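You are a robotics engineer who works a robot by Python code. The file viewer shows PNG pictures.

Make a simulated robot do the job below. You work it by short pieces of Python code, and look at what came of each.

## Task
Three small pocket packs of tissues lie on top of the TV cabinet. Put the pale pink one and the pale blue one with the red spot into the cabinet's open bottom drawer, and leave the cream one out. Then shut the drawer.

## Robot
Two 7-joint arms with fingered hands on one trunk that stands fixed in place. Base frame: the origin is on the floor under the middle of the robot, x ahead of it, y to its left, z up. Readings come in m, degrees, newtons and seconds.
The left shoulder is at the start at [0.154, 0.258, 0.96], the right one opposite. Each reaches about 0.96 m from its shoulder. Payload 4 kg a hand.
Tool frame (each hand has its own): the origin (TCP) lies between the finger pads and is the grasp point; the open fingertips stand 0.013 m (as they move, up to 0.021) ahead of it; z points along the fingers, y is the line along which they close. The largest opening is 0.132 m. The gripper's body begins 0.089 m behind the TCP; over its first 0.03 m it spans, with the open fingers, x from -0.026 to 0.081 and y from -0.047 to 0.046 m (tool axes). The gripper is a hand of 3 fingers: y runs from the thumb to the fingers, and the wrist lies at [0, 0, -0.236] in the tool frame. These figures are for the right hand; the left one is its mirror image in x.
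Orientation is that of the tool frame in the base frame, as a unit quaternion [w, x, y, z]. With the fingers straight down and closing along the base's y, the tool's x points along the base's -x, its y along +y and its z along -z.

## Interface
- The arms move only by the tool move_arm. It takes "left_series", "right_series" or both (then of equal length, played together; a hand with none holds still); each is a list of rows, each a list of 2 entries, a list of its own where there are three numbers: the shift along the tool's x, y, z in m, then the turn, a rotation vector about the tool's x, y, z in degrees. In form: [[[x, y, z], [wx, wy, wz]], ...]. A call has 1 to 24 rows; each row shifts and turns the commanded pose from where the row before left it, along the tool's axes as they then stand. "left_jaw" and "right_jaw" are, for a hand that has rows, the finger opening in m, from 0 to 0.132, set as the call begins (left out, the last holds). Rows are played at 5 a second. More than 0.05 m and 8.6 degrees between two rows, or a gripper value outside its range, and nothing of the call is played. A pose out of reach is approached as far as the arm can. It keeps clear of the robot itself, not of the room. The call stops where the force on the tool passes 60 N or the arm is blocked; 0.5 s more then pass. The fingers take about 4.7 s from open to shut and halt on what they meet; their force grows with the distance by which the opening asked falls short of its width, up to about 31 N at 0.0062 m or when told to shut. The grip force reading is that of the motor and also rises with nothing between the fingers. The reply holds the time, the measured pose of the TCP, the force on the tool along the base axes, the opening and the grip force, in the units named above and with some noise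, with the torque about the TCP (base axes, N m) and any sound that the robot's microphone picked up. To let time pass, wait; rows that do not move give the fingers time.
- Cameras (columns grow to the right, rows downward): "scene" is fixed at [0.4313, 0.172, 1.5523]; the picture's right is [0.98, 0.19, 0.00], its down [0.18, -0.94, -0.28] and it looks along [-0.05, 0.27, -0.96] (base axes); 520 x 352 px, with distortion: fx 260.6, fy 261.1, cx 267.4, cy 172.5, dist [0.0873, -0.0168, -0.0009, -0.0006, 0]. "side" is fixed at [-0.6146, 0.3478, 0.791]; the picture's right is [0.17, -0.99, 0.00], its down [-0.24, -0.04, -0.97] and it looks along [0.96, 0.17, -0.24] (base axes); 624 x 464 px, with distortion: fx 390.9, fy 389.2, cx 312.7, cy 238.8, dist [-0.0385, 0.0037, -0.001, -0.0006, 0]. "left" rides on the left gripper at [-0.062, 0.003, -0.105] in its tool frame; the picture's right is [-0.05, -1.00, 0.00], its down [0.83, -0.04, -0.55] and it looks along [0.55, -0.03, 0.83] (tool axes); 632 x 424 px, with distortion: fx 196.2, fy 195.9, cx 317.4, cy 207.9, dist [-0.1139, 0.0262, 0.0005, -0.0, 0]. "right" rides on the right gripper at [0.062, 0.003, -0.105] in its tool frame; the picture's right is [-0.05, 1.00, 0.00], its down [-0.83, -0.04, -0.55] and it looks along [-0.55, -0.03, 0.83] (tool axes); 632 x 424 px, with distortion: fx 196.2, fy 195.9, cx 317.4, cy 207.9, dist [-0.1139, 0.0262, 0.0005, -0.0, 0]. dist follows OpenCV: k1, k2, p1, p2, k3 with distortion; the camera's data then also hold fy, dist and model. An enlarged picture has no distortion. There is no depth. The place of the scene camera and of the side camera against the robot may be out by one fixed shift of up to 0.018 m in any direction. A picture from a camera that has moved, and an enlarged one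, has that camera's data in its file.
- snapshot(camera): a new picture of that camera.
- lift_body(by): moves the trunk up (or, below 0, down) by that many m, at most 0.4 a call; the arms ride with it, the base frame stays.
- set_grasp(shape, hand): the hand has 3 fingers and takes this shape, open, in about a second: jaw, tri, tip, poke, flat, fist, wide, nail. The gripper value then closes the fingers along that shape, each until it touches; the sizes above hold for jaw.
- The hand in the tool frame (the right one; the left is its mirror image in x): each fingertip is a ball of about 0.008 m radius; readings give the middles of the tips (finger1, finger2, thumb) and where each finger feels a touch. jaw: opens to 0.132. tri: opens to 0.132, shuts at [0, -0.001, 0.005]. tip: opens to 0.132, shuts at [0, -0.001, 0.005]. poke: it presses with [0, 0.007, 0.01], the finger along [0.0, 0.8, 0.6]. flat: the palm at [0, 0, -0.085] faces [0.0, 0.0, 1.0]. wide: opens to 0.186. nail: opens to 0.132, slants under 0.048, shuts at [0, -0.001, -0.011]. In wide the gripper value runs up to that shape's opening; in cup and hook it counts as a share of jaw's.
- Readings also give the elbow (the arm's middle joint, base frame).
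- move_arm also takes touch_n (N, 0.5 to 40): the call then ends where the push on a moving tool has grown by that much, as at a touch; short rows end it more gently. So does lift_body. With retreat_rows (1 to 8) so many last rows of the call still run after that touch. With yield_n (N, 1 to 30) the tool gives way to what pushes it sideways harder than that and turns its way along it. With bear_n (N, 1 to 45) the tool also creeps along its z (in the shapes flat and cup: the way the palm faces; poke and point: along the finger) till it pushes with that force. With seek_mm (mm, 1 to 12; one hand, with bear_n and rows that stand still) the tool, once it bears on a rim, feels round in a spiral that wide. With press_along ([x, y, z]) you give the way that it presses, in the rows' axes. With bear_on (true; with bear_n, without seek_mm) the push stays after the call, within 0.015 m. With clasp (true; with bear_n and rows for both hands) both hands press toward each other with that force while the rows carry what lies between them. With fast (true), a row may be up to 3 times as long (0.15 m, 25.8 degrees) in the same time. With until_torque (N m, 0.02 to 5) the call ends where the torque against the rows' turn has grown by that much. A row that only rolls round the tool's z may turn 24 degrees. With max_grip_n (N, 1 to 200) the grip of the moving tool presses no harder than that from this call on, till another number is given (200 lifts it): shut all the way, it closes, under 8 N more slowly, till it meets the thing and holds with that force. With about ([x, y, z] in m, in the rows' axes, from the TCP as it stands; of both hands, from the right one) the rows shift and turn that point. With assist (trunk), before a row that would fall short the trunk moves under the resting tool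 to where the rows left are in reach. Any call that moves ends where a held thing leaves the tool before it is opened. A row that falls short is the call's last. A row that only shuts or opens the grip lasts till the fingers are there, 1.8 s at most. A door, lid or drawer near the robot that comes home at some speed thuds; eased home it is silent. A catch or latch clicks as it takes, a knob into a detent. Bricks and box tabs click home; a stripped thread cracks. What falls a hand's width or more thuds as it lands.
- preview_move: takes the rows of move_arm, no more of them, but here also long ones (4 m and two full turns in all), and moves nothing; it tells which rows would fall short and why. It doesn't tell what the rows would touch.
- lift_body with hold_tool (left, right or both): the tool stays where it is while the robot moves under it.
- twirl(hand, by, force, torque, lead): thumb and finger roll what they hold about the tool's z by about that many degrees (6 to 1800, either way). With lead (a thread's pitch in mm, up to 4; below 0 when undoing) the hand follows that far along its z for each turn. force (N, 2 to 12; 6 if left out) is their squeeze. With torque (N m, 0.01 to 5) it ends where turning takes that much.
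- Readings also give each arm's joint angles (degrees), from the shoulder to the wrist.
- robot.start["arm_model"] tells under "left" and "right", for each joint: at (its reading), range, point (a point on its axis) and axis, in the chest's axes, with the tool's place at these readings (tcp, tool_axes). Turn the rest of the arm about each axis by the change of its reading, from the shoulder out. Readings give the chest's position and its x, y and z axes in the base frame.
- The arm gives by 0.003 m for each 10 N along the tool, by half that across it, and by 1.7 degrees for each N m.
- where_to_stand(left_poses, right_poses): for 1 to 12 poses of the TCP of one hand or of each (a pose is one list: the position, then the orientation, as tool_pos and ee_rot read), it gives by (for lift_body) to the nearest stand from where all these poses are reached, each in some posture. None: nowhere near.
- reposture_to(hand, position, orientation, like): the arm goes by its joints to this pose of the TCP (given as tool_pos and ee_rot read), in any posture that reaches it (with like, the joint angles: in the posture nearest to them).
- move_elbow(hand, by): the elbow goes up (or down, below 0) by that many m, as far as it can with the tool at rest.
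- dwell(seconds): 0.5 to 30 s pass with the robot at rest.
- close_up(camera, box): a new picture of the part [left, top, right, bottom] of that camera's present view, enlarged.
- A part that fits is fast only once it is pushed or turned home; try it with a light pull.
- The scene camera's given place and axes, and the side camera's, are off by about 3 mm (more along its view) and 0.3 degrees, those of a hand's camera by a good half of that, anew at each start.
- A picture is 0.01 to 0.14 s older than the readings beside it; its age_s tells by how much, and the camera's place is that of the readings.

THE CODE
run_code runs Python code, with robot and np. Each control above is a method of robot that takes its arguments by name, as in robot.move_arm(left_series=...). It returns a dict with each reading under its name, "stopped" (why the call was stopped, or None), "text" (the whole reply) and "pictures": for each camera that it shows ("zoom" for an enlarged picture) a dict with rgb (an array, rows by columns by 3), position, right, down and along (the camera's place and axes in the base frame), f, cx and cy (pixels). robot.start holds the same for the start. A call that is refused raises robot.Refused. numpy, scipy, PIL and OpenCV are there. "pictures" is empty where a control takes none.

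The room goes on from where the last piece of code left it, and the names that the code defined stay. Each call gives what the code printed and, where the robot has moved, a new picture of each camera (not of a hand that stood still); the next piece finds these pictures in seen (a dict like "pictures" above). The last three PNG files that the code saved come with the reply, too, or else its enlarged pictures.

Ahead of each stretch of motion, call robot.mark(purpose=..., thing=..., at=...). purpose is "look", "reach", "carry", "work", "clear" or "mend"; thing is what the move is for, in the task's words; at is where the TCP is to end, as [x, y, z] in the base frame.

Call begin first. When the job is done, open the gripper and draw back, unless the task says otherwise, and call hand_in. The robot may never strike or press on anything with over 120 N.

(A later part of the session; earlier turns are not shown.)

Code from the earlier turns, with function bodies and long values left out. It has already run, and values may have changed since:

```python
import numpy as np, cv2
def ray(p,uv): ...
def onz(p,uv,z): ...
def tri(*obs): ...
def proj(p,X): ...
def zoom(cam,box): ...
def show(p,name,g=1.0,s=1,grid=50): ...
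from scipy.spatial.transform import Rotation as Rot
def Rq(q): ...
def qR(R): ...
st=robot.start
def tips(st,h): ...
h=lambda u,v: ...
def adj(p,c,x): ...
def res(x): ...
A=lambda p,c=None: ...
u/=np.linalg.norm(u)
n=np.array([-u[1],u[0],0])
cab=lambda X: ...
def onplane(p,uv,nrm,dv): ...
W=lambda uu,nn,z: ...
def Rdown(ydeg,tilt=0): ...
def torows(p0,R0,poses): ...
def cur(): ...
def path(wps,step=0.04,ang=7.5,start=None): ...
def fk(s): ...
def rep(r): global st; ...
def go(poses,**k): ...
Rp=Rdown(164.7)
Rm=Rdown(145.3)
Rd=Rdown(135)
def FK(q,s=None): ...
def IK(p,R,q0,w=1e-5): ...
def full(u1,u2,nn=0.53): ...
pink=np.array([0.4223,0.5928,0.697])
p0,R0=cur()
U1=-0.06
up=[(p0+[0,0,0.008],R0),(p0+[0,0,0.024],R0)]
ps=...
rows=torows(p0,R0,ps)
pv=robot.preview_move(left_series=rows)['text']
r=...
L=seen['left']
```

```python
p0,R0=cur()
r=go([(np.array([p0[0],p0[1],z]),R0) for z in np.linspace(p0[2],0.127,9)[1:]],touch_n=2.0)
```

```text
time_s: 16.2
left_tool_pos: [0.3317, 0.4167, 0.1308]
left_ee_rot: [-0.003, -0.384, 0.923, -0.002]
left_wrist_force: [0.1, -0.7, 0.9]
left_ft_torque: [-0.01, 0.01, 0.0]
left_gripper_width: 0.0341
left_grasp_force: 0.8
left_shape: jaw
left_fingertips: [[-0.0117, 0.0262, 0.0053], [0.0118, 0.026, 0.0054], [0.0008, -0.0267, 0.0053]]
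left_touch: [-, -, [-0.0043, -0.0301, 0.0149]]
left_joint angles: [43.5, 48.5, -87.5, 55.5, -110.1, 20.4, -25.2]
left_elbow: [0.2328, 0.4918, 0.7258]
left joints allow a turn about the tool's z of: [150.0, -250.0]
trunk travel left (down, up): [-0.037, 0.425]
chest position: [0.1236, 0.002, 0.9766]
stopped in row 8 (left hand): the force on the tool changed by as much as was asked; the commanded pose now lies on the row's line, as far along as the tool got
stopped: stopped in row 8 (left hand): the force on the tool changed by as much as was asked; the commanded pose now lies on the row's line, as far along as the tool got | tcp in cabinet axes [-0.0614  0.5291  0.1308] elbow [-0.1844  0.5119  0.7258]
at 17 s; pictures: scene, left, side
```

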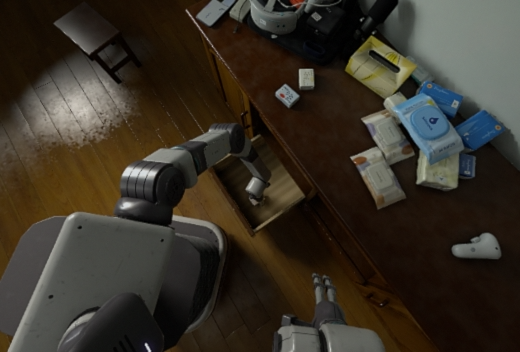

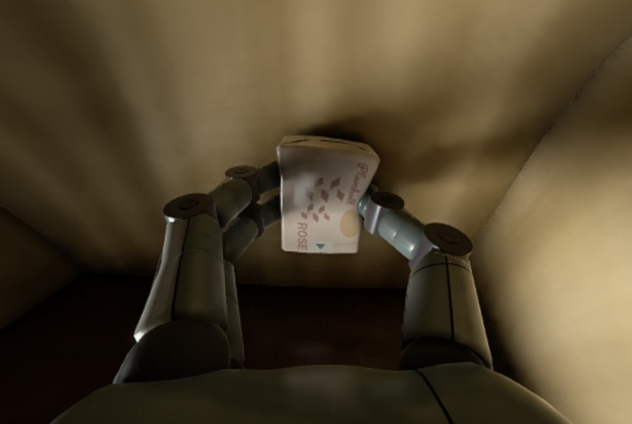

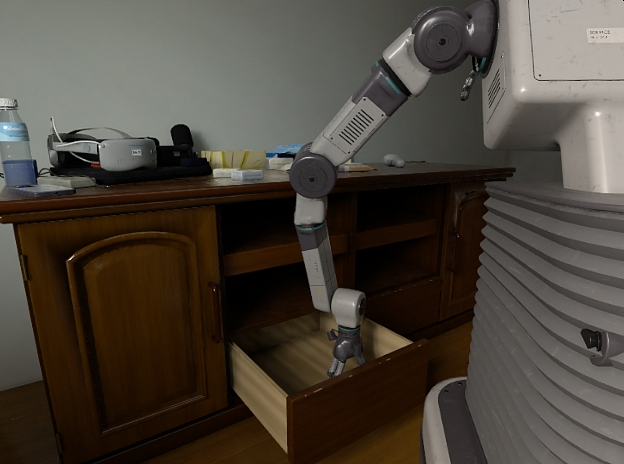

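```python
p0,R0=cur()
mint=np.array([0.4065,0.7085,0.697])
robot.mark(purpose='clear',thing='pale pink pack of tissues',at=[float(a) for a in p0])
r=robot.move_arm(left_series=[[[0,0,0],[0,0,0]]],left_jaw=0.068); rep(r)
show(r['pictures']['left'],'a.png',0.6,1.5)
p0,R0=cur()
up=[(p0+[0,0,0.012],R0),(p0+[0,0,0.036],R0)]
ps=up+path([(W(-0.07,0.53,0.30),Rd),(W(-0.16,0.54,0.60),Rd),(W(-0.19,0.59,0.735),Rdown(138)),(W(-0.21,0.71,0.765),Rdown(143)),(mint+[0,0,0.048],Rm)],step=0.04,start=up[-1])
rows=torows(p0,R0,ps); print(len(rows),max(np.linalg.norm(a[0]) for a in rows))
pv=robot.preview_move(left_series=rows)['text']; print(pv)
if pv.startswith('every') and st['left_gripper_width']>0.06:
    robot.mark(purpose='reach',thing='pale blue pack with the red spot',at=[float(a) for a in mint])
    r=go(ps,left_jaw=0.096)
```

```text
time_s: 18.0
left_tool_pos: [0.3316, 0.4168, 0.1308]
left_ee_rot: [-0.003, -0.384, 0.923, -0.002]
left_wrist_force: [-1.3, 0.0, 0.1]
left_mean force: [0.0, -0.01, 0.37]
left_ft_torque: [0.0, 0.01, 0.01]
left_gripper_width: 0.0689
left_grasp_force: 0.0
left_shape: jaw
left_fingertips: [[-0.012, 0.0422, 0.0045], [0.0122, 0.0427, 0.0048], [0.0002, -0.0428, 0.0044]]
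left_joint angles: [43.5, 48.5, -87.5, 55.5, -110.0, 20.4, -25.3]
left_elbow: [0.2311, 0.4932, 0.722]
left joints allow a turn about the tool's z of: [150.0, -250.0]
trunk travel left (down, up): [-0.037, 0.425]
chest position: [0.1236, 0.0021, 0.9767]
stopped: None | tcp in cabinet axes [-0.0615  0.529   0.1308] elbow [-0.1866  0.5117  0.722 ]
Traceback (most recent call last):
  File "code16", line 6, in <module>
    show(r['pictures']['left'],'a.png',0.6,1.5)
         ~~~~~~~~~~~~~^^^^^^^^
KeyError: 'left'
at 18 s; pictures: scene, left, side
```

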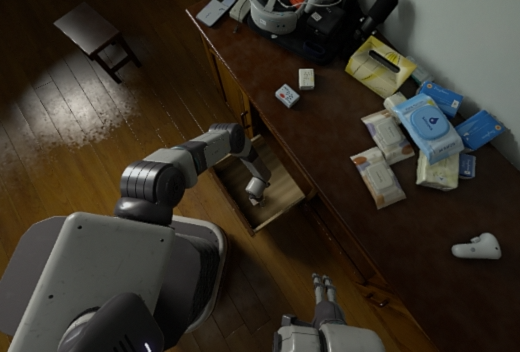

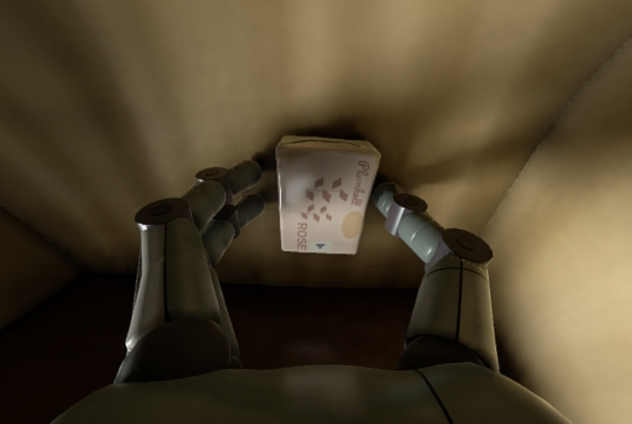

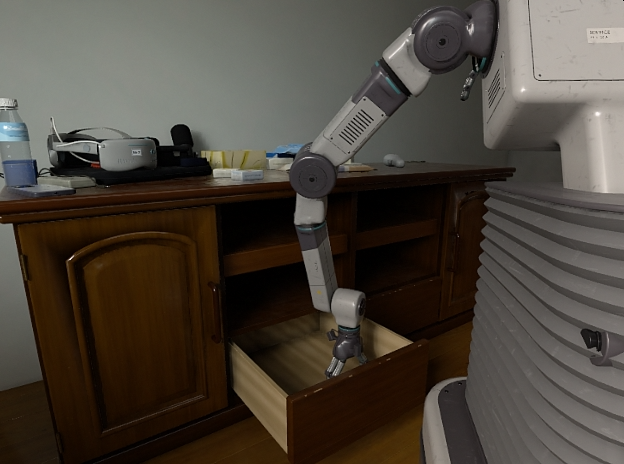

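```python
p0,R0=cur()
up=[(p0+[0,0,0.012],R0),(p0+[0,0,0.036],R0)]
ps=up+path([(W(-0.07,0.53,0.30),Rd),(W(-0.16,0.54,0.60),Rd),(W(-0.19,0.59,0.735),Rdown(138)),(W(-0.21,0.71,0.765),Rdown(143)),(mint+[0,0,0.048],Rm)],step=0.04,start=up[-1])
rows=torows(p0,R0,ps); print(len(rows),max(np.linalg.norm(a[0]) for a in rows))
pv=robot.preview_move(left_series=rows)['text']; print(pv)
if pv.startswith('every') and st['left_gripper_width']>0.06:
    robot.mark(purpose='reach',thing='pale blue pack with the red spot',at=[float(a) for a in mint])
    r=go(ps,left_jaw=0.096)
    H2=zoom('left',[220,70,420,230]); show(H2,'a.png',0.8,2)
```

```text
22 0.045728260439589746
every row is in reach
left fingertips at the last pose, as now bent (base frame): [[0.379, 0.74, 0.741], [0.365, 0.72, 0.741], [0.442, 0.681, 0.741]]
time_s: 23.0
left_tool_pos: [0.4055, 0.7056, 0.7444]
left_ee_rot: [0.0, -0.462, 0.887, -0.003]
left_wrist_force: [0.5, -1.1, 0.4]
left_ft_torque: [0.05, -0.02, 0.01]
left_gripper_width: 0.0935
left_grasp_force: 0.0
left_shape: jaw
left_fingertips: [[-0.0119, 0.0555, 0.0047], [0.0118, 0.0554, 0.0057], [0.0006, -0.0567, 0.005]]
left_joint angles: [65.6, 121.7, -63.4, 90.4, -64.6, 71.7, -64.2]
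left_elbow: [0.0662, 0.5629, 1.0863]
left joints allow a turn about the tool's z of: [110.0, -270.0]
trunk travel left (down, up): [-0.037, 0.425]
chest position: [0.1237, 0.0029, 0.9763]
stopped: None | tcp in cabinet axes [-0.2141  0.7851  0.7444] elbow [-0.3523  0.444   1.0863]
at 23 s; pictures: scene, left, side, a.png
```

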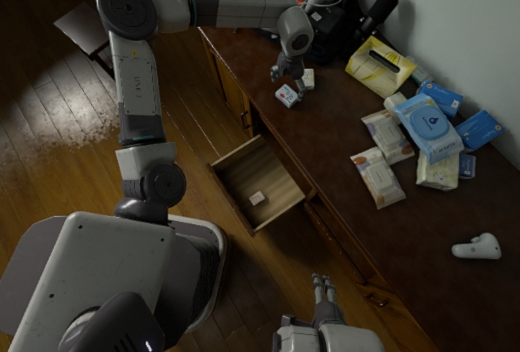

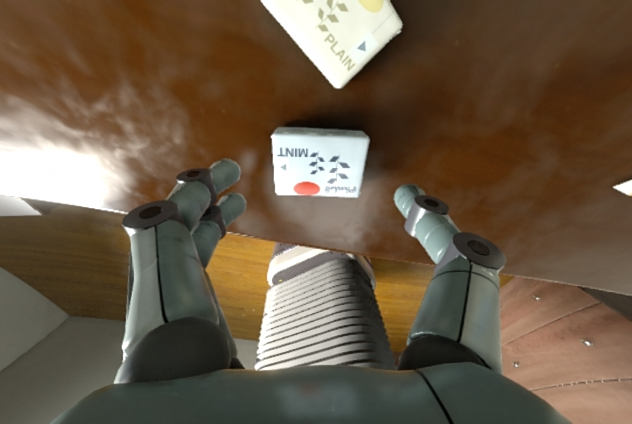

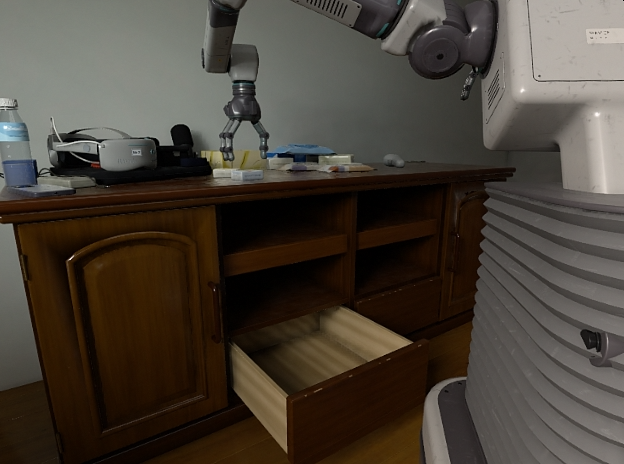

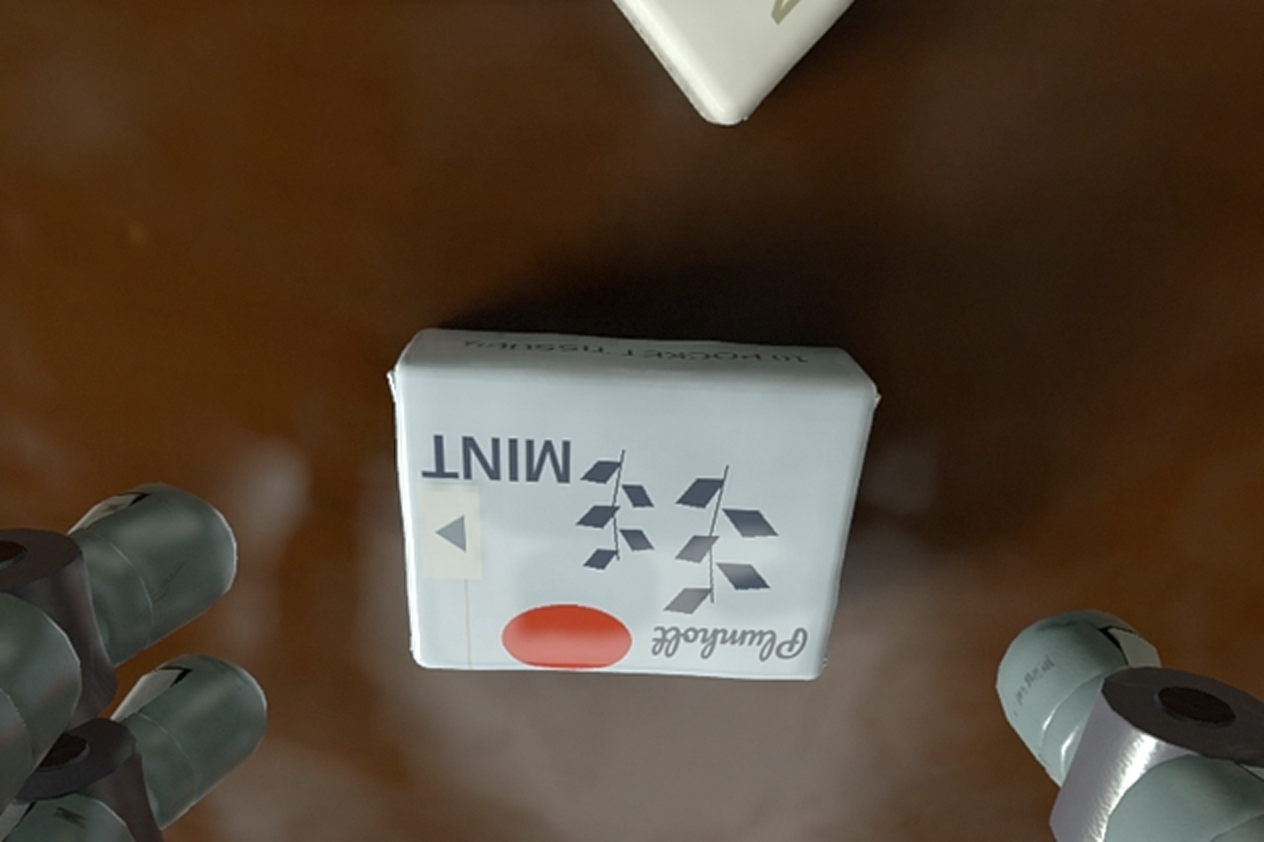

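```python
cs=np.array([onz(H2,h(*q),0.703) for q in [(396,366),(413,666),(822,679),(874,388)]]);print(cs,cs.mean(0),np.linalg.norm(cs[0]-cs[3]),np.linalg.norm(cs[0]-cs[1]))
c=cs.mean(0); assert np.linalg.norm(c[:2]-mint[:2])<0.006
mint=np.array([c[0],c[1],0.6975])
robot.mark(purpose='reach',thing='pale blue pack with the red spot',at=[float(a) for a in mint])
r=go([(mint+[0,0,dz],Rm) for dz in (0.032,0.017,0.006,0)])
r=robot.move_arm(left_series=[[[0,0,0],[0,0,0]]],left_jaw=0.058,max_grip_n=10); rep(r)
show(zoom('side',[195,125,295,200]),'a.png',0.8,1.5)
```

```text
[[0.3917 0.7501 0.703 ]
 [0.362  0.7092 0.703 ]
 [0.4217 0.6686 0.703 ]
 [0.4497 0.7101 0.703 ]] [0.4063 0.7095 0.703 ] 0.07045936760910256 0.05045183324902
time_s: 24.2
left_tool_pos: [0.4084, 0.7095, 0.698]
left_ee_rot: [0.001, -0.466, 0.885, 0.004]
left_wrist_force: [0.4, -0.7, -0.4]
left_ft_torque: [-0.02, 0.0, 0.02]
left_gripper_width: 0.0935
left_grasp_force: 0.1
left_shape: jaw
left_fingertips: [[-0.0119, 0.0555, 0.0047], [0.0118, 0.0554, 0.0057], [0.0006, -0.0567, 0.005]]
left_joint angles: [63.9, 118.4, -66.5, 89.7, -66.1, 66.5, -63.0]
left_elbow: [0.0807, 0.5699, 1.0732]
left joints allow a turn about the tool's z of: [110.0, -280.0]
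trunk travel left (down, up): [-0.037, 0.425]
chest position: [0.1235, 0.0019, 0.9736]
stopped: None | tcp in cabinet axes [-0.2148  0.79    0.698 ] elbow [-0.347   0.4592  1.0732]
time_s: 25.7
left_tool_pos: [0.4082, 0.7095, 0.6985]
left_ee_rot: [0.002, -0.466, 0.885, 0.004]
left_wrist_force: [-0.6, 0.2, 1.0]
left_mean force: [-0.15, -0.03, 0.13]
left_ft_torque: [-0.01, -0.01, -0.02]
left_gripper_width: 0.0479
left_grasp_force: 3.9
left_shape: jaw
left_fingertips: [[-0.0121, 0.0294, 0.0039], [0.0125, 0.0281, 0.0048], [-0.0001, -0.0352, 0.0037]]
left_joint angles: [63.9, 118.5, -66.5, 89.7, -66.1, 66.5, -63.0]
left_elbow: [0.0807, 0.5694, 1.0742]
left joints allow a turn about the tool's z of: [110.0, -280.0]
trunk travel left (down, up): [-0.037, 0.425]
chest position: [0.1234, 0.0018, 0.9737]
stopped: None | tcp in cabinet axes [-0.215   0.7898  0.6985] elbow [-0.3467  0.4588  1.0742]
at 27 s; pictures: scene, left, side, a.png
```

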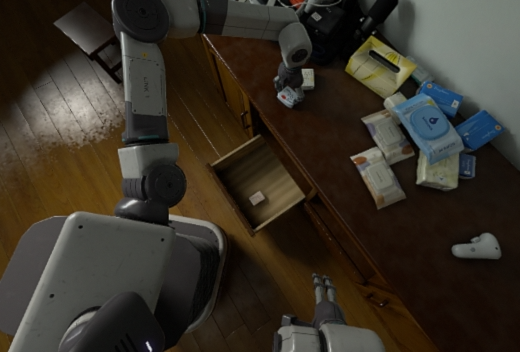

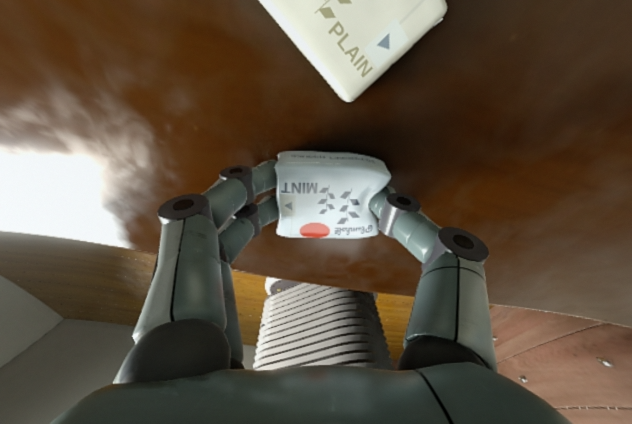

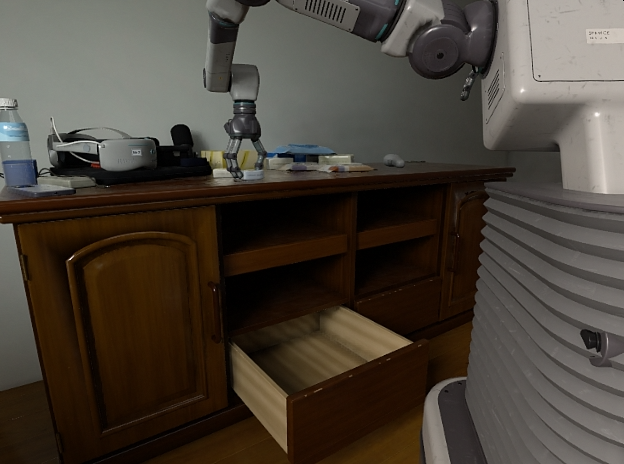

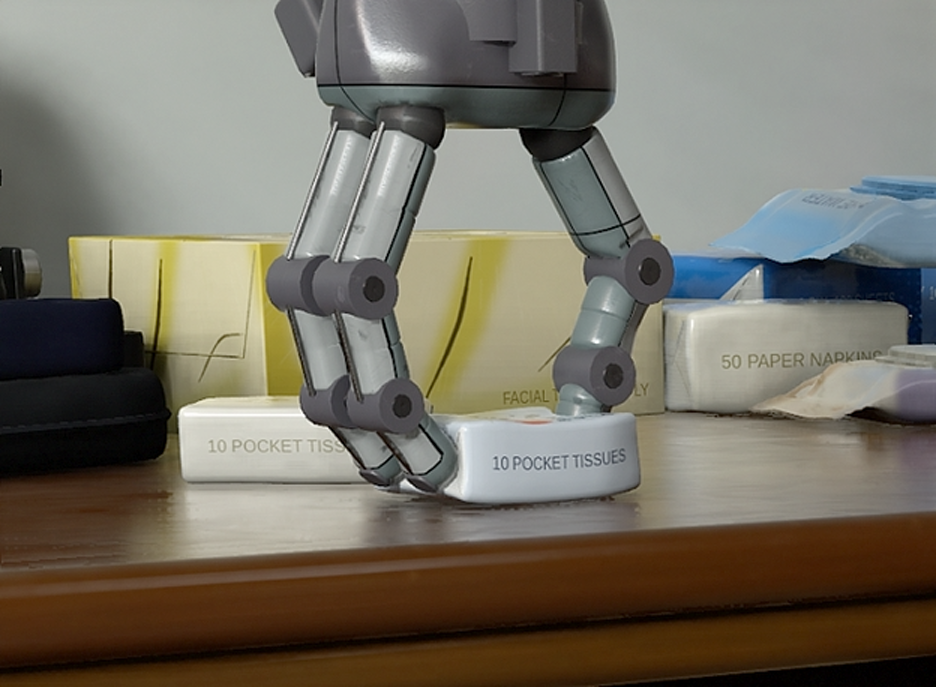

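```python
def Rlean(ydeg,tn,tu):
    return Rot.from_rotvec(np.radians(u*tn-n*tu)).as_matrix()@Rdown(ydeg)
print(cab(Rlean(135,0,20)[:,2]))
p0,R0=cur()
U2=-0.18
carry=[(p0+[0,0,0.035],R0),(W(-0.2,0.59,0.72),Rd),(W(-0.19,0.545,0.60),Rd),(W(U2,0.53,0.35),Rd),(W(U2,0.53,0.135),Rd)]
for name,mid in {
 'a':[(W(U2,0.53,0.18),Rd),(W(-0.16,0.52,0.27),Rlean(135,0,25)),(W(-0.14,0.47,0.32),Rlean(135,10,25)),(W(-0.13,0.35,0.32),Rlean(135,20,10))],
 'b':[(W(U2,0.53,0.17),Rd),(W(-0.17,0.53,0.22),Rlean(135,0,20)),(W(-0.15,0.48,0.32),Rlean(135,15,20)),(W(-0.13,0.35,0.32),Rlean(135,20,5))],
 'c':[(W(U2,0.53,0.17),Rd),(W(-0.17,0.53,0.22),Rlean(135,0,28)),(W(-0.15,0.48,0.32),Rlean(135,15,30)),(W(-0.13,0.35,0.32),Rlean(135,20,10))],
 'd':[(W(U2,0.53,0.17),Rd),(W(-0.15,0.48,0.32),Rlean(135,10,0)),(W(-0.13,0.35,0.32),Rlean(135,20,0))],
 }.items():
    rt=carry+mid+[(W(-0.125,0.345,0.24),Rdown(135,22)),(W(-0.125,0.67,0.24),Rdown(135,42))]
    print(name,robot.preview_move(left_series=torows(p0,R0,rt))['text'].split('\n')[0])
```

```text
[ 0.342   0.     -0.9397]
a every row is in reach
b every row is in reach
c every row is in reach
d every row is in reach
at 31 s; pictures: scene, side
```

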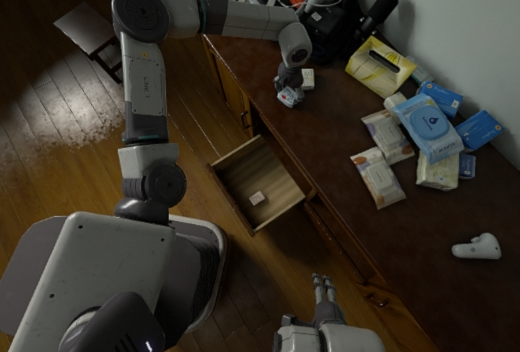

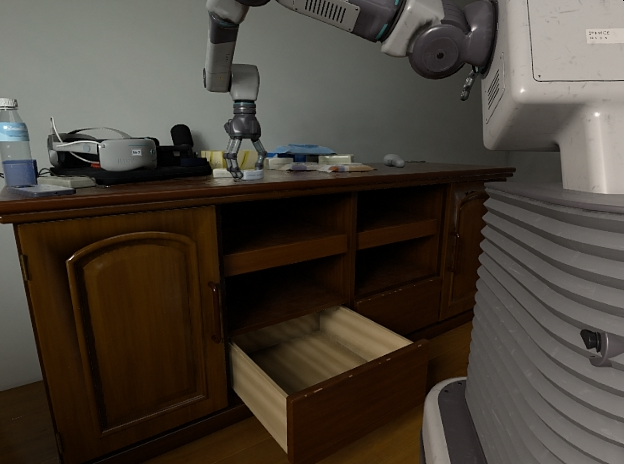

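```python
p0,R0=cur()
up=[(p0+[0,0,0.008],R0),(p0+[0,0,0.024],R0)]
ps=up+path([(W(-0.212,0.745,0.742),Rdown(144)),(W(-0.205,0.66,0.742),Rdown(141)),(W(-0.2,0.585,0.71),Rdown(138)),(W(-0.19,0.54,0.60),Rd),(W(U2,0.53,0.35),Rd),(W(U2,0.53,0.195),Rd)],step=0.04,start=up[-1])+[(W(U2,0.53,0.168),Rd),(W(U2,0.53,0.155),Rd)]
rows=torows(p0,R0,ps); print(len(rows),max(np.linalg.norm(a[0]) for a in rows))
pv=robot.preview_move(left_series=rows)['text']; print(pv)
if pv.startswith('every'):
    robot.mark(purpose='carry',thing='pale blue pack with the red spot',at=[float(a) for a in W(U2,0.53,0.133)])
    r=go(ps)
    if not r['stopped']:
        p0,R0=cur()
        r=go([(np.array([p0[0],p0[1],z]),R0) for z in np.linspace(p0[2],0.133,6)[1:]],touch_n=2.0)
```

```text
23 0.04264737187292209
every row is in reach
left fingertips at the last pose, as now bent (base frame): [[0.236, 0.53, 0.15], [0.219, 0.513, 0.149], [0.274, 0.474, 0.151]]
time_s: 35.8
left_tool_pos: [0.2478, 0.5021, 0.1544]
left_ee_rot: [-0.002, -0.383, 0.924, -0.002]
left_wrist_force: [-0.1, 0.8, -1.5]
left_ft_torque: [-0.02, -0.01, 0.01]
left_gripper_width: 0.0489
left_grasp_force: 0.8
left_shape: jaw
left_fingertips: [[-0.0121, 0.0294, 0.0039], [0.0123, 0.028, 0.0063], [0.0, -0.0375, 0.0036]]
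left_joint angles: [67.0, 49.8, -139.8, 60.2, -116.7, -1.6, 11.3]
left_elbow: [0.2905, 0.5043, 0.7655]
left joints allow a turn about the tool's z of: [230.0, -180.0]
trunk travel left (down, up): [-0.037, 0.425]
chest position: [0.1243, 0.0027, 0.9769]
stopped: None | tcp in cabinet axes [-0.1811  0.5298  0.1544] elbow [-0.1526  0.5616  0.7655]
time_s: 37.3
left_tool_pos: [0.2492, 0.5, 0.1346]
left_ee_rot: [-0.002, -0.383, 0.924, -0.003]
left_wrist_force: [-0.3, -0.3, -0.3]
left_ft_torque: [0.0, 0.02, 0.04]
left_gripper_width: 0.0489
left_grasp_force: 0.7
left_shape: jaw
left_fingertips: [[-0.0121, 0.0294, 0.0039], [0.0123, 0.028, 0.0063], [0.0, -0.0375, 0.0036]]
left_joint angles: [64.8, 44.5, -140.9, 54.6, -127.5, -2.7, 26.3]
left_elbow: [0.2955, 0.4818, 0.7461]
left joints allow a turn about the tool's z of: [230.0, -160.0]
trunk travel left (down, up): [-0.037, 0.425]
chest position: [0.1243, 0.0026, 0.9774]
stopped: None | tcp in cabinet axes [-0.1786  0.5293  0.1346] elbow [-0.1331  0.5493  0.7461]
at 38 s; pictures: scene, left, side
```

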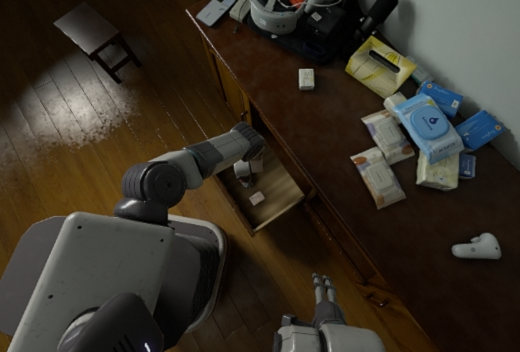

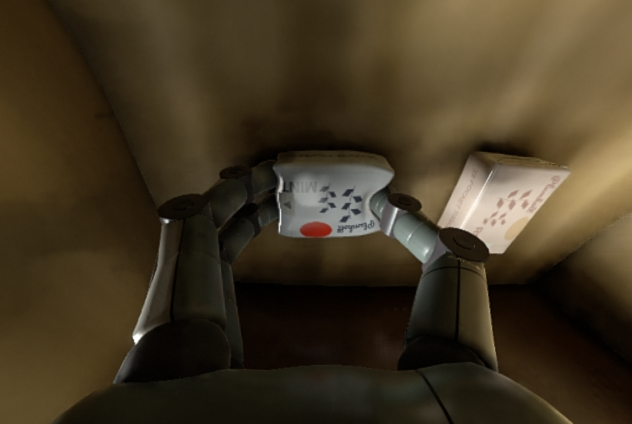

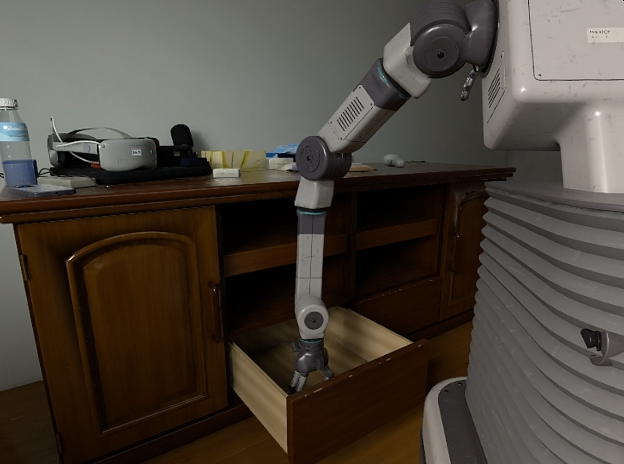

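```python
p0,R0=cur()
robot.mark(purpose='clear',thing='pale blue pack with the red spot',at=[float(a) for a in p0+[0,0,0.05]])
r=robot.move_arm(left_series=[[[0,0,0],[0,0,0]]],left_jaw=0.092); rep(r)
p0,R0=cur()
up=[(p0+[0,0,0.014],R0),(p0+[0,0,0.045],R0)]
ps=path([(W(-0.17,0.515,0.25),Rdown(135,5)),(W(-0.155,0.46,0.322),Rdown(135,11)),(W(-0.135,0.365,0.322),Rdown(135,18)),(W(-0.125,0.34,0.28),Rdown(135,21)),(W(-0.125,0.35,0.24),Rdown(135,23))],step=0.03,start=up[-1])
push=[(W(-0.125,0.67,0.24),Rdown(135,45))]
print(len(ps),robot.preview_move(left_series=torows(p0,R0,up+ps+push))['text'])
q=np.array(st['left_joint angles'])
for p,R in up+ps+path(push,start=ps[-1]):
    q,e=IK(p,R,q,w=1e-4); F=FK(q)[0]; print(np.round(q),round(e,4),'elbow',cab(F[3]),'wrist',F[5])
```

```text
time_s: 39.8
left_tool_pos: [0.2491, 0.5, 0.1343]
left_ee_rot: [-0.002, -0.383, 0.924, -0.002]
left_wrist_force: [0.7, 0.4, 0.8]
left_mean force: [-0.21, 0.05, 0.09]
left_ft_torque: [0.0, 0.02, 0.02]
left_gripper_width: 0.0897
left_grasp_force: 0.0
left_shape: jaw
left_fingertips: [[-0.0112, 0.0535, 0.0061], [0.0122, 0.0542, 0.0055], [0.0007, -0.0547, 0.0037]]
left_joint angles: [64.8, 44.4, -141.0, 54.5, -127.4, -2.7, 26.2]
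left_elbow: [0.2955, 0.4818, 0.7461]
left joints allow a turn about the tool's z of: [230.0, -160.0]
trunk travel left (down, up): [-0.037, 0.425]
chest position: [0.1243, 0.0026, 0.9774]
stopped: None | tcp in cabinet axes [-0.1787  0.5293  0.1343] elbow [-0.1331  0.5493  0.7461]
12 left hand would fall short: row 11, 12, 13, 14, 15 (row 11: the arm would meet the robot's body; short by 0.013 m and 1.0 degrees; another posture of the arm reaches the last pose; with assist the robot looks for a place from which the rows are in reach)
left fingertips at the last pose, as now bent (base frame): [[0.356, 0.609, 0.245], [0.344, 0.597, 0.228], [0.426, 0.525, 0.237]]
[  67.   46. -141.   58. -128.   -1.   25.] 0.0 elbow [-0.1384  0.5575  0.7564] wrist [0.2495 0.5012 0.3846]
[  70.   54. -137.   67. -131.    3.   21.] 0.0001 elbow [-0.1664  0.5716  0.7883] wrist [0.2496 0.5013 0.4156]
[  67.   63. -125.   78. -142.   12.   23.] 0.0003 elbow [-0.2091  0.5703  0.8166] wrist [0.2429 0.4905 0.4457]
[  66.   69. -119.   88. -152.   19.   28.] 0.0002 elbow [-0.2357  0.5669  0.8391] wrist [0.2347 0.4765 0.4734]
[  65.   74. -117.   96. -158.   26.   31.] 0.0001 elbow [-0.2545  0.5631  0.8585] wrist [0.2253 0.4607 0.4999]
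[  65.   78. -115.  106. -164.   32.   35.] 0.0001 elbow [-0.2712  0.558   0.8778] wrist [0.2116 0.4406 0.5291]
[  32.   82.  -80.  112. -164.   37.   29.] 0.0065 elbow [-0.3005  0.5363  0.886 ] wrist [0.202  0.419  0.5514]
[ -38.   57.    0.  114. -164.   42.   -3.] 0.0022 elbow [-0.3829  0.3881  0.8526] wrist [0.1787 0.393  0.5535]
[ -40.   19.   16.  116. -164.   43.  -44.] 0.0015 elbow [-0.3555  0.1774  0.8068] wrist [0.1532 0.3613 0.5517]
[ -40.   -5.   23.  117. -164.   39.  -68.] 0.0006 elbow [-0.2732  0.0693  0.7972] wrist [0.1285 0.3274 0.5492]
[ -41.  -15.   24.  117. -164.   34.  -78.] 0.0002 elbow [-0.2282  0.031   0.8056] wrist [0.1102 0.2994 0.5463]
[ -39.  -20.   24.  111. -164.   27.  -84.] 0.0001 elbow [-0.1984  0.0191  0.7996] wrist [0.0975 0.2762 0.5208]
[ -35.  -21.   24.  105. -164.   22.  -86.] 0.0 elbow [-0.1886  0.0252  0.7829] wrist [0.0918 0.2674 0.4888]
[ -31.  -19.   26.   98. -164.   18.  -86.] 0.0 elbow [-0.1863  0.0405  0.7606] wrist [0.0944 0.2703 0.4576]
[ -28.  -18.   27.   97. -164.   18.  -86.] 0.0 elbow [-0.1865  0.0529  0.746 ] wrist [0.1131 0.2889 0.4534]
[ -25.  -16.   29.   96. -164.   18.  -86.] 0.0 elbow [-0.1865  0.0671  0.7312] wrist [0.1319 0.3076 0.4489]
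[ -21.  -14.   31.   94. -164.   18.  -86.] 0.0 elbow [-0.1865  0.083   0.7166] wrist [0.1509 0.3265 0.444 ]
[ -18.  -12.   32.   92. -164.   17.  -86.] 0.0 elbow [-0.1862  0.1007  0.7024] wrist [0.17   0.3455 0.4387]
[ -15.  -10.   33.   90. -164.   17.  -86.] 0.0 elbow [-0.1859  0.1202  0.689 ] wrist [0.1893 0.3647 0.4331]
[ -11.   -8.   34.   87. -164.   16.  -86.] 0.0 elbow [-0.1858  0.1416  0.6765] wrist [0.2087 0.384  0.4271]
[  -8.   -5.   35.   84. -164.   14.  -86.] 0.0 elbow [-0.1854  0.1648  0.6652] wrist [0.2284 0.4036 0.4207]
[  -4.   -2.   36.   80. -164.   12.  -86.] 0.0 elbow [-0.1849  0.19    0.6554] wrist [0.2482 0.4233 0.4141]
[  -1.    1.   36.   76. -164.   10.  -85.] 0.0 elbow [-0.1841  0.2172  0.6473] wrist [0.2683 0.4433 0.4071]
at 40 s; pictures: scene, left, side
```

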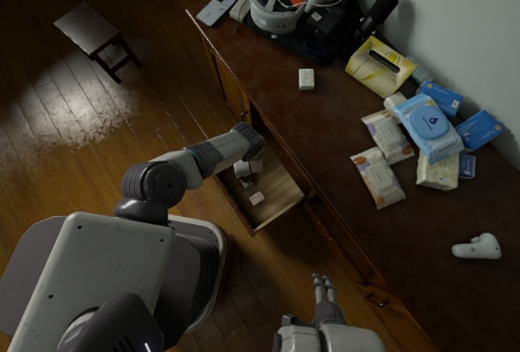

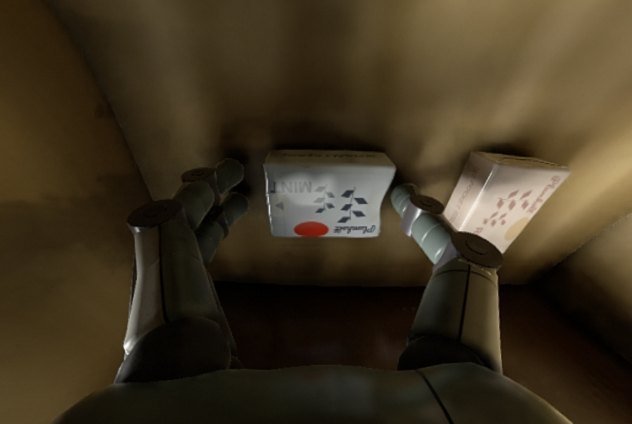

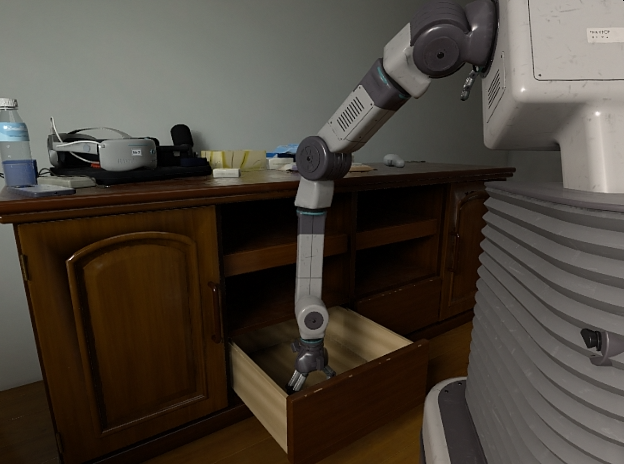

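```python
p0,R0=cur()
def outpath(k):
    up=[(p0+[0,0,0.012],Rlean(135,-0.5,1.5)),(p0+[0,0,0.032],Rlean(135,-1.5,0.3*k))]
    return up+path([(W(-0.165,0.525,0.21),Rlean(135,-2,0.8*k)),(W(-0.15,0.51,0.275),Rlean(135,2,k)),(W(-0.14,0.455,0.32),Rlean(135,8,0.8*k)),(W(-0.13,0.37,0.32),Rlean(135,15,0.4*k)),(W(-0.125,0.343,0.28),Rlean(135,20,0.15*k)),(W(-0.125,0.352,0.24),Rdown(135,23))],step=0.026,start=up[-1])
for k in (8,12,16,22):
    ps=outpath(k)
    print(k,len(ps),robot.preview_move(left_series=torows(p0,R0,ps+push))['text'].split('\n')[0])
    if k in(12,16):
        q=np.array(st['left_joint angles'])
        for p,R in ps+path(push,step=0.08,start=ps[-1]):
            q,e=IK(p,R,q,w=1e-4); F=FK(q)[0]; print(np.round(q),round(e,4),'elbow',cab(F[3]),'wrist',cab(F[5]))
```

```text
8 16 left hand would fall short: row 14, 15, 16, 17 (row 14: the arm would meet the robot's body; short by 0.013 m and 1.0 degrees; another posture of the arm reaches the last pose; with assist the robot looks for a place from which the rows are in reach)
12 16 every row is in reach
[  65.   47. -140.   57. -128.   -3.   24.] 0.0 elbow [-0.142   0.555   0.7543] wrist [-0.1849  0.5313  0.3825]
[  68.   51. -139.   62. -129.   -4.   22.] 0.0 elbow [-0.1579  0.5652  0.7743] wrist [-0.1936  0.5354  0.4021]
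[  69.   58. -135.   68. -130.   -5.   17.] 0.0001 elbow [-0.1842  0.5712  0.7984] wrist [-0.199   0.5352  0.4253]
[  69.   64. -131.   74. -131.   -4.   13.] 0.0001 elbow [-0.2114  0.5715  0.8211] wrist [-0.2041  0.5308  0.4482]
[  62.   71. -118.   82. -133.    0.    7.] 0.0004 elbow [-0.2488  0.5609  0.8438] wrist [-0.2027  0.5199  0.4736]
[  51.   77. -102.   90. -143.    6.   12.] 0.0007 elbow [-0.2775  0.5482  0.8633] wrist [-0.2006  0.5082  0.4974]
[  43.   81.  -92.   99. -159.   13.   26.] 0.0005 elbow [-0.291   0.5425  0.879 ] wrist [-0.1935  0.4906  0.5181]
[  14.   83.  -61.  106. -164.   20.   27.] 0.0027 elbow [-0.3108  0.5274  0.8897] wrist [-0.1853  0.4641  0.539 ]
[ -31.   75.  -13.  111. -164.   26.   16.] 0.0012 elbow [-0.3506  0.4767  0.8841] wrist [-0.1801  0.43    0.5501]
[ -40.   60.   -1.  113. -164.   31.    1.] 0.0003 elbow [-0.3828  0.4001  0.864 ] wrist [-0.172   0.3961  0.5504]
[ -43.   40.    7.  115. -164.   34.  -20.] 0.0004 elbow [-0.393   0.2865  0.8406] wrist [-0.1633  0.3593  0.5497]
[ -44.   19.   13.  116. -164.   35.  -42.] 0.0004 elbow [-0.3608  0.1688  0.824 ] wrist [-0.1546  0.3246  0.5484]
[ -43.    1.   17.  115. -164.   32.  -60.] 0.0003 elbow [-0.3017  0.0851  0.8145] wrist [-0.1452  0.2951  0.5421]
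[ -40.  -12.   20.  110. -164.   27.  -75.] 0.0002 elbow [-0.2401  0.0429  0.7986] wrist [-0.1356  0.2685  0.5141]
[ -36.  -17.   23.  104. -164.   22.  -82.] 0.0001 elbow [-0.2071  0.0352  0.781 ] wrist [-0.1295  0.2586  0.4863]
[ -31.  -19.   26.   98. -164.   18.  -86.] 0.0001 elbow [-0.1866  0.0413  0.7598] wrist [-0.125   0.2596  0.4576]
[ -24.  -16.   30.   96. -164.   18.  -86.] 0.0 elbow [-0.1866  0.0717  0.7269] wrist [-0.125   0.3186  0.4477]
[ -16.  -11.   33.   91. -164.   17.  -86.] 0.0 elbow [-0.1863  0.1109  0.6952] wrist [-0.125   0.3788  0.4359]
[  -9.   -6.   35.   85. -164.   15.  -86.] 0.0 elbow [-0.1855  0.1592  0.6677] wrist [-0.125   0.4401  0.4224]
[  -1.    1.   36.   76. -164.   10.  -85.] 0.0001 elbow [-0.1841  0.2172  0.6473] wrist [-0.125   0.5028  0.4071]
16 16 every row is in reach
[  65.   47. -140.   57. -128.   -3.   24.] 0.0 elbow [-0.142   0.555   0.7543] wrist [-0.1849  0.5313  0.3825]
[  67.   52. -138.   61. -129.   -5.   21.] 0.0001 elbow [-0.1632  0.5634  0.7741] wrist [-0.1985  0.5354  0.4017]
[  67.   58. -133.   67. -129.   -8.   16.] 0.0001 elbow [-0.191   0.5677  0.7972] wrist [-0.2084  0.5352  0.4239]
[  66.   64. -129.   73. -129.   -9.   10.] 0.0001 elbow [-0.2168  0.5676  0.8188] wrist [-0.2173  0.5307  0.4455]
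[  62.   71. -121.   79. -126.   -6.    1.] 0.0003 elbow [-0.2489  0.5599  0.8418] wrist [-0.2171  0.5197  0.4704]
[  53.   77. -109.   85. -117.   -6.  -13.] 0.0007 elbow [-0.2764  0.5482  0.861 ] wrist [-0.2164  0.5083  0.4935]
[  50.   80. -111.   90.  -85.  -11.  -47.] 0.0013 elbow [-0.2896  0.5427  0.8758] wrist [-0.21    0.4912  0.5141]
[  51.   82. -117.   98.  -60.  -19.  -74.] 0.0006 elbow [-0.2979  0.5396  0.8891] wrist [-0.2016  0.4618  0.5355]
[  50.   83. -119.  104.  -50.  -27.  -85.] 0.0002 elbow [-0.3006  0.5375  0.8906] wrist [-0.194   0.4291  0.5477]
[  48.   80. -121.  108.  -44.  -35.  -92.] 0.0001 elbow [-0.2967  0.537   0.8775] wrist [-0.1835  0.3959  0.5484]
[  46.   77. -123.  110.  -40.  -44.  -96.] 0.0001 elbow [-0.2906  0.5352  0.8586] wrist [-0.1726  0.3591  0.5482]
[  44.   73. -124.  112.  -37.  -53.  -98.] 0.0 elbow [-0.2833  0.5315  0.8369] wrist [-0.1618  0.3244  0.5475]
[  42.   68. -124.  112.  -34.  -61. -100.] 0.0 elbow [-0.274   0.5253  0.8124] wrist [-0.1504  0.295   0.5417]
[  40.   61. -123.  107.  -30.  -66. -100.] 0.0 elbow [-0.2571  0.5123  0.7754] wrist [-0.1387  0.2685  0.5139]
[  38.   56. -122.  102.  -27.  -68. -100.] 0.0 elbow [-0.2439  0.5012  0.7516] wrist [-0.1309  0.2586  0.4863]
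[  38.   52. -122.   96.  -24.  -68.  -99.] 0.0 elbow [-0.2322  0.4921  0.7344] wrist [-0.125   0.2596  0.4576]
[  41.   56. -120.   94.  -25.  -66. -100.] 0.0 elbow [-0.2352  0.5097  0.7535] wrist [-0.125   0.3187  0.4477]
[  45.   59. -119.   90.  -25.  -63. -101.] 0.0 elbow [-0.2349  0.5221  0.7669] wrist [-0.125   0.3788  0.4359]
[  48.   59. -118.   83.  -25.  -60. -100.] 0.0 elbow [-0.2302  0.5302  0.773 ] wrist [-0.125   0.4401  0.4223]
[  50.   58. -116.   74.  -26.  -55.  -99.] 0.0 elbow [-0.2198  0.5348  0.7705] wrist [-0.125   0.5028  0.4071]
22 16 every row is in reach
at 40 s; pictures: scene, side
```

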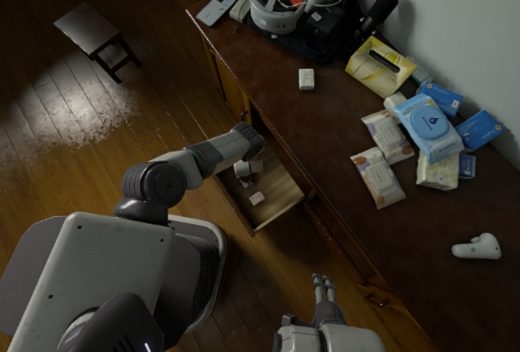

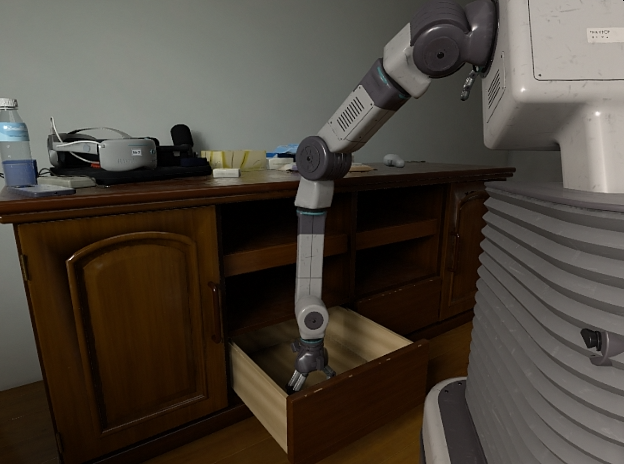

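```python
ps=outpath(21)
rows=torows(*cur(),ps); print(max(np.linalg.norm(a[0]) for a in rows),max(np.linalg.norm(a[1]) for a in rows))
robot.mark(purpose='clear',thing='pale blue pack with the red spot',at=[float(a) for a in ps[2][0]])
r=go(ps[:3])
pv=robot.preview_move(left_series=torows(*cur(),ps[3:]+push))['text']; print(pv)
show(robot.snapshot(camera='left')['pictures']['left'],'a.png',0.6,1.5)
if pv.startswith('every') and not r['stopped']:
    robot.mark(purpose='reach',thing='bottom drawer',at=[float(a) for a in ps[-1][0]])
    r=go(ps[3:],left_jaw=0.014)
    show(zoom('side',[260,260,520,464]),'b.png',0.6,2)
```

```text
0.029926374591749273 5.896712528581174
time_s: 40.9
left_tool_pos: [0.2524, 0.4932, 0.1897]
left_ee_rot: [0.026, -0.379, 0.919, -0.101]
left_wrist_force: [0.5, 0.3, 0.2]
left_ft_torque: [-0.01, 0.01, 0.03]
left_gripper_width: 0.0897
left_grasp_force: 0.0
left_shape: jaw
left_fingertips: [[-0.0112, 0.0535, 0.0061], [0.0122, 0.0542, 0.0055], [0.0007, -0.0547, 0.0037]]
left_joint angles: [63.5, 60.7, -128.9, 67.0, -129.5, -10.6, 12.3]
left_elbow: [0.2536, 0.5416, 0.7993]
left joints allow a turn about the tool's z of: [210.0, -170.0]
trunk travel left (down, up): [-0.037, 0.425]
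chest position: [0.1243, 0.0028, 0.9774]
stopped: None | tcp in cabinet axes [-0.1716  0.5268  0.1897] elbow [-0.205   0.5618  0.7993]
every row is in reach
left fingertips at the last pose, as now bent (base frame): [[0.357, 0.609, 0.245], [0.345, 0.597, 0.229], [0.427, 0.525, 0.239]]
time_s: 44.7
left_tool_pos: [0.1595, 0.339, 0.2406]
left_ee_rot: [0.185, -0.377, 0.905, 0.075]
left_wrist_force: [-0.4, 0.4, 0.8]
left_ft_torque: [0.0, -0.01, -0.02]
left_gripper_width: 0.0147
left_grasp_force: 0.0
left_shape: jaw
left_fingertips: [[-0.0121, 0.0146, 0.005], [0.0116, 0.0151, 0.0051], [0.0, -0.0173, 0.0043]]
left_joint angles: [31.7, 54.3, -114.2, 96.5, -27.2, -67.6, -102.1]
left_elbow: [0.1642, 0.5188, 0.7379]
left joints allow a turn about the tool's z of: [80.0, -360.0]
trunk travel left (down, up): [-0.037, 0.425]
chest position: [0.1237, 0.0005, 0.9766]
stopped: None | tcp in cabinet axes [-0.1278  0.3522  0.2406] elbow [-0.2519  0.4823  0.7379]
at 45 s; pictures: scene, left, side, a.png, b.png
```

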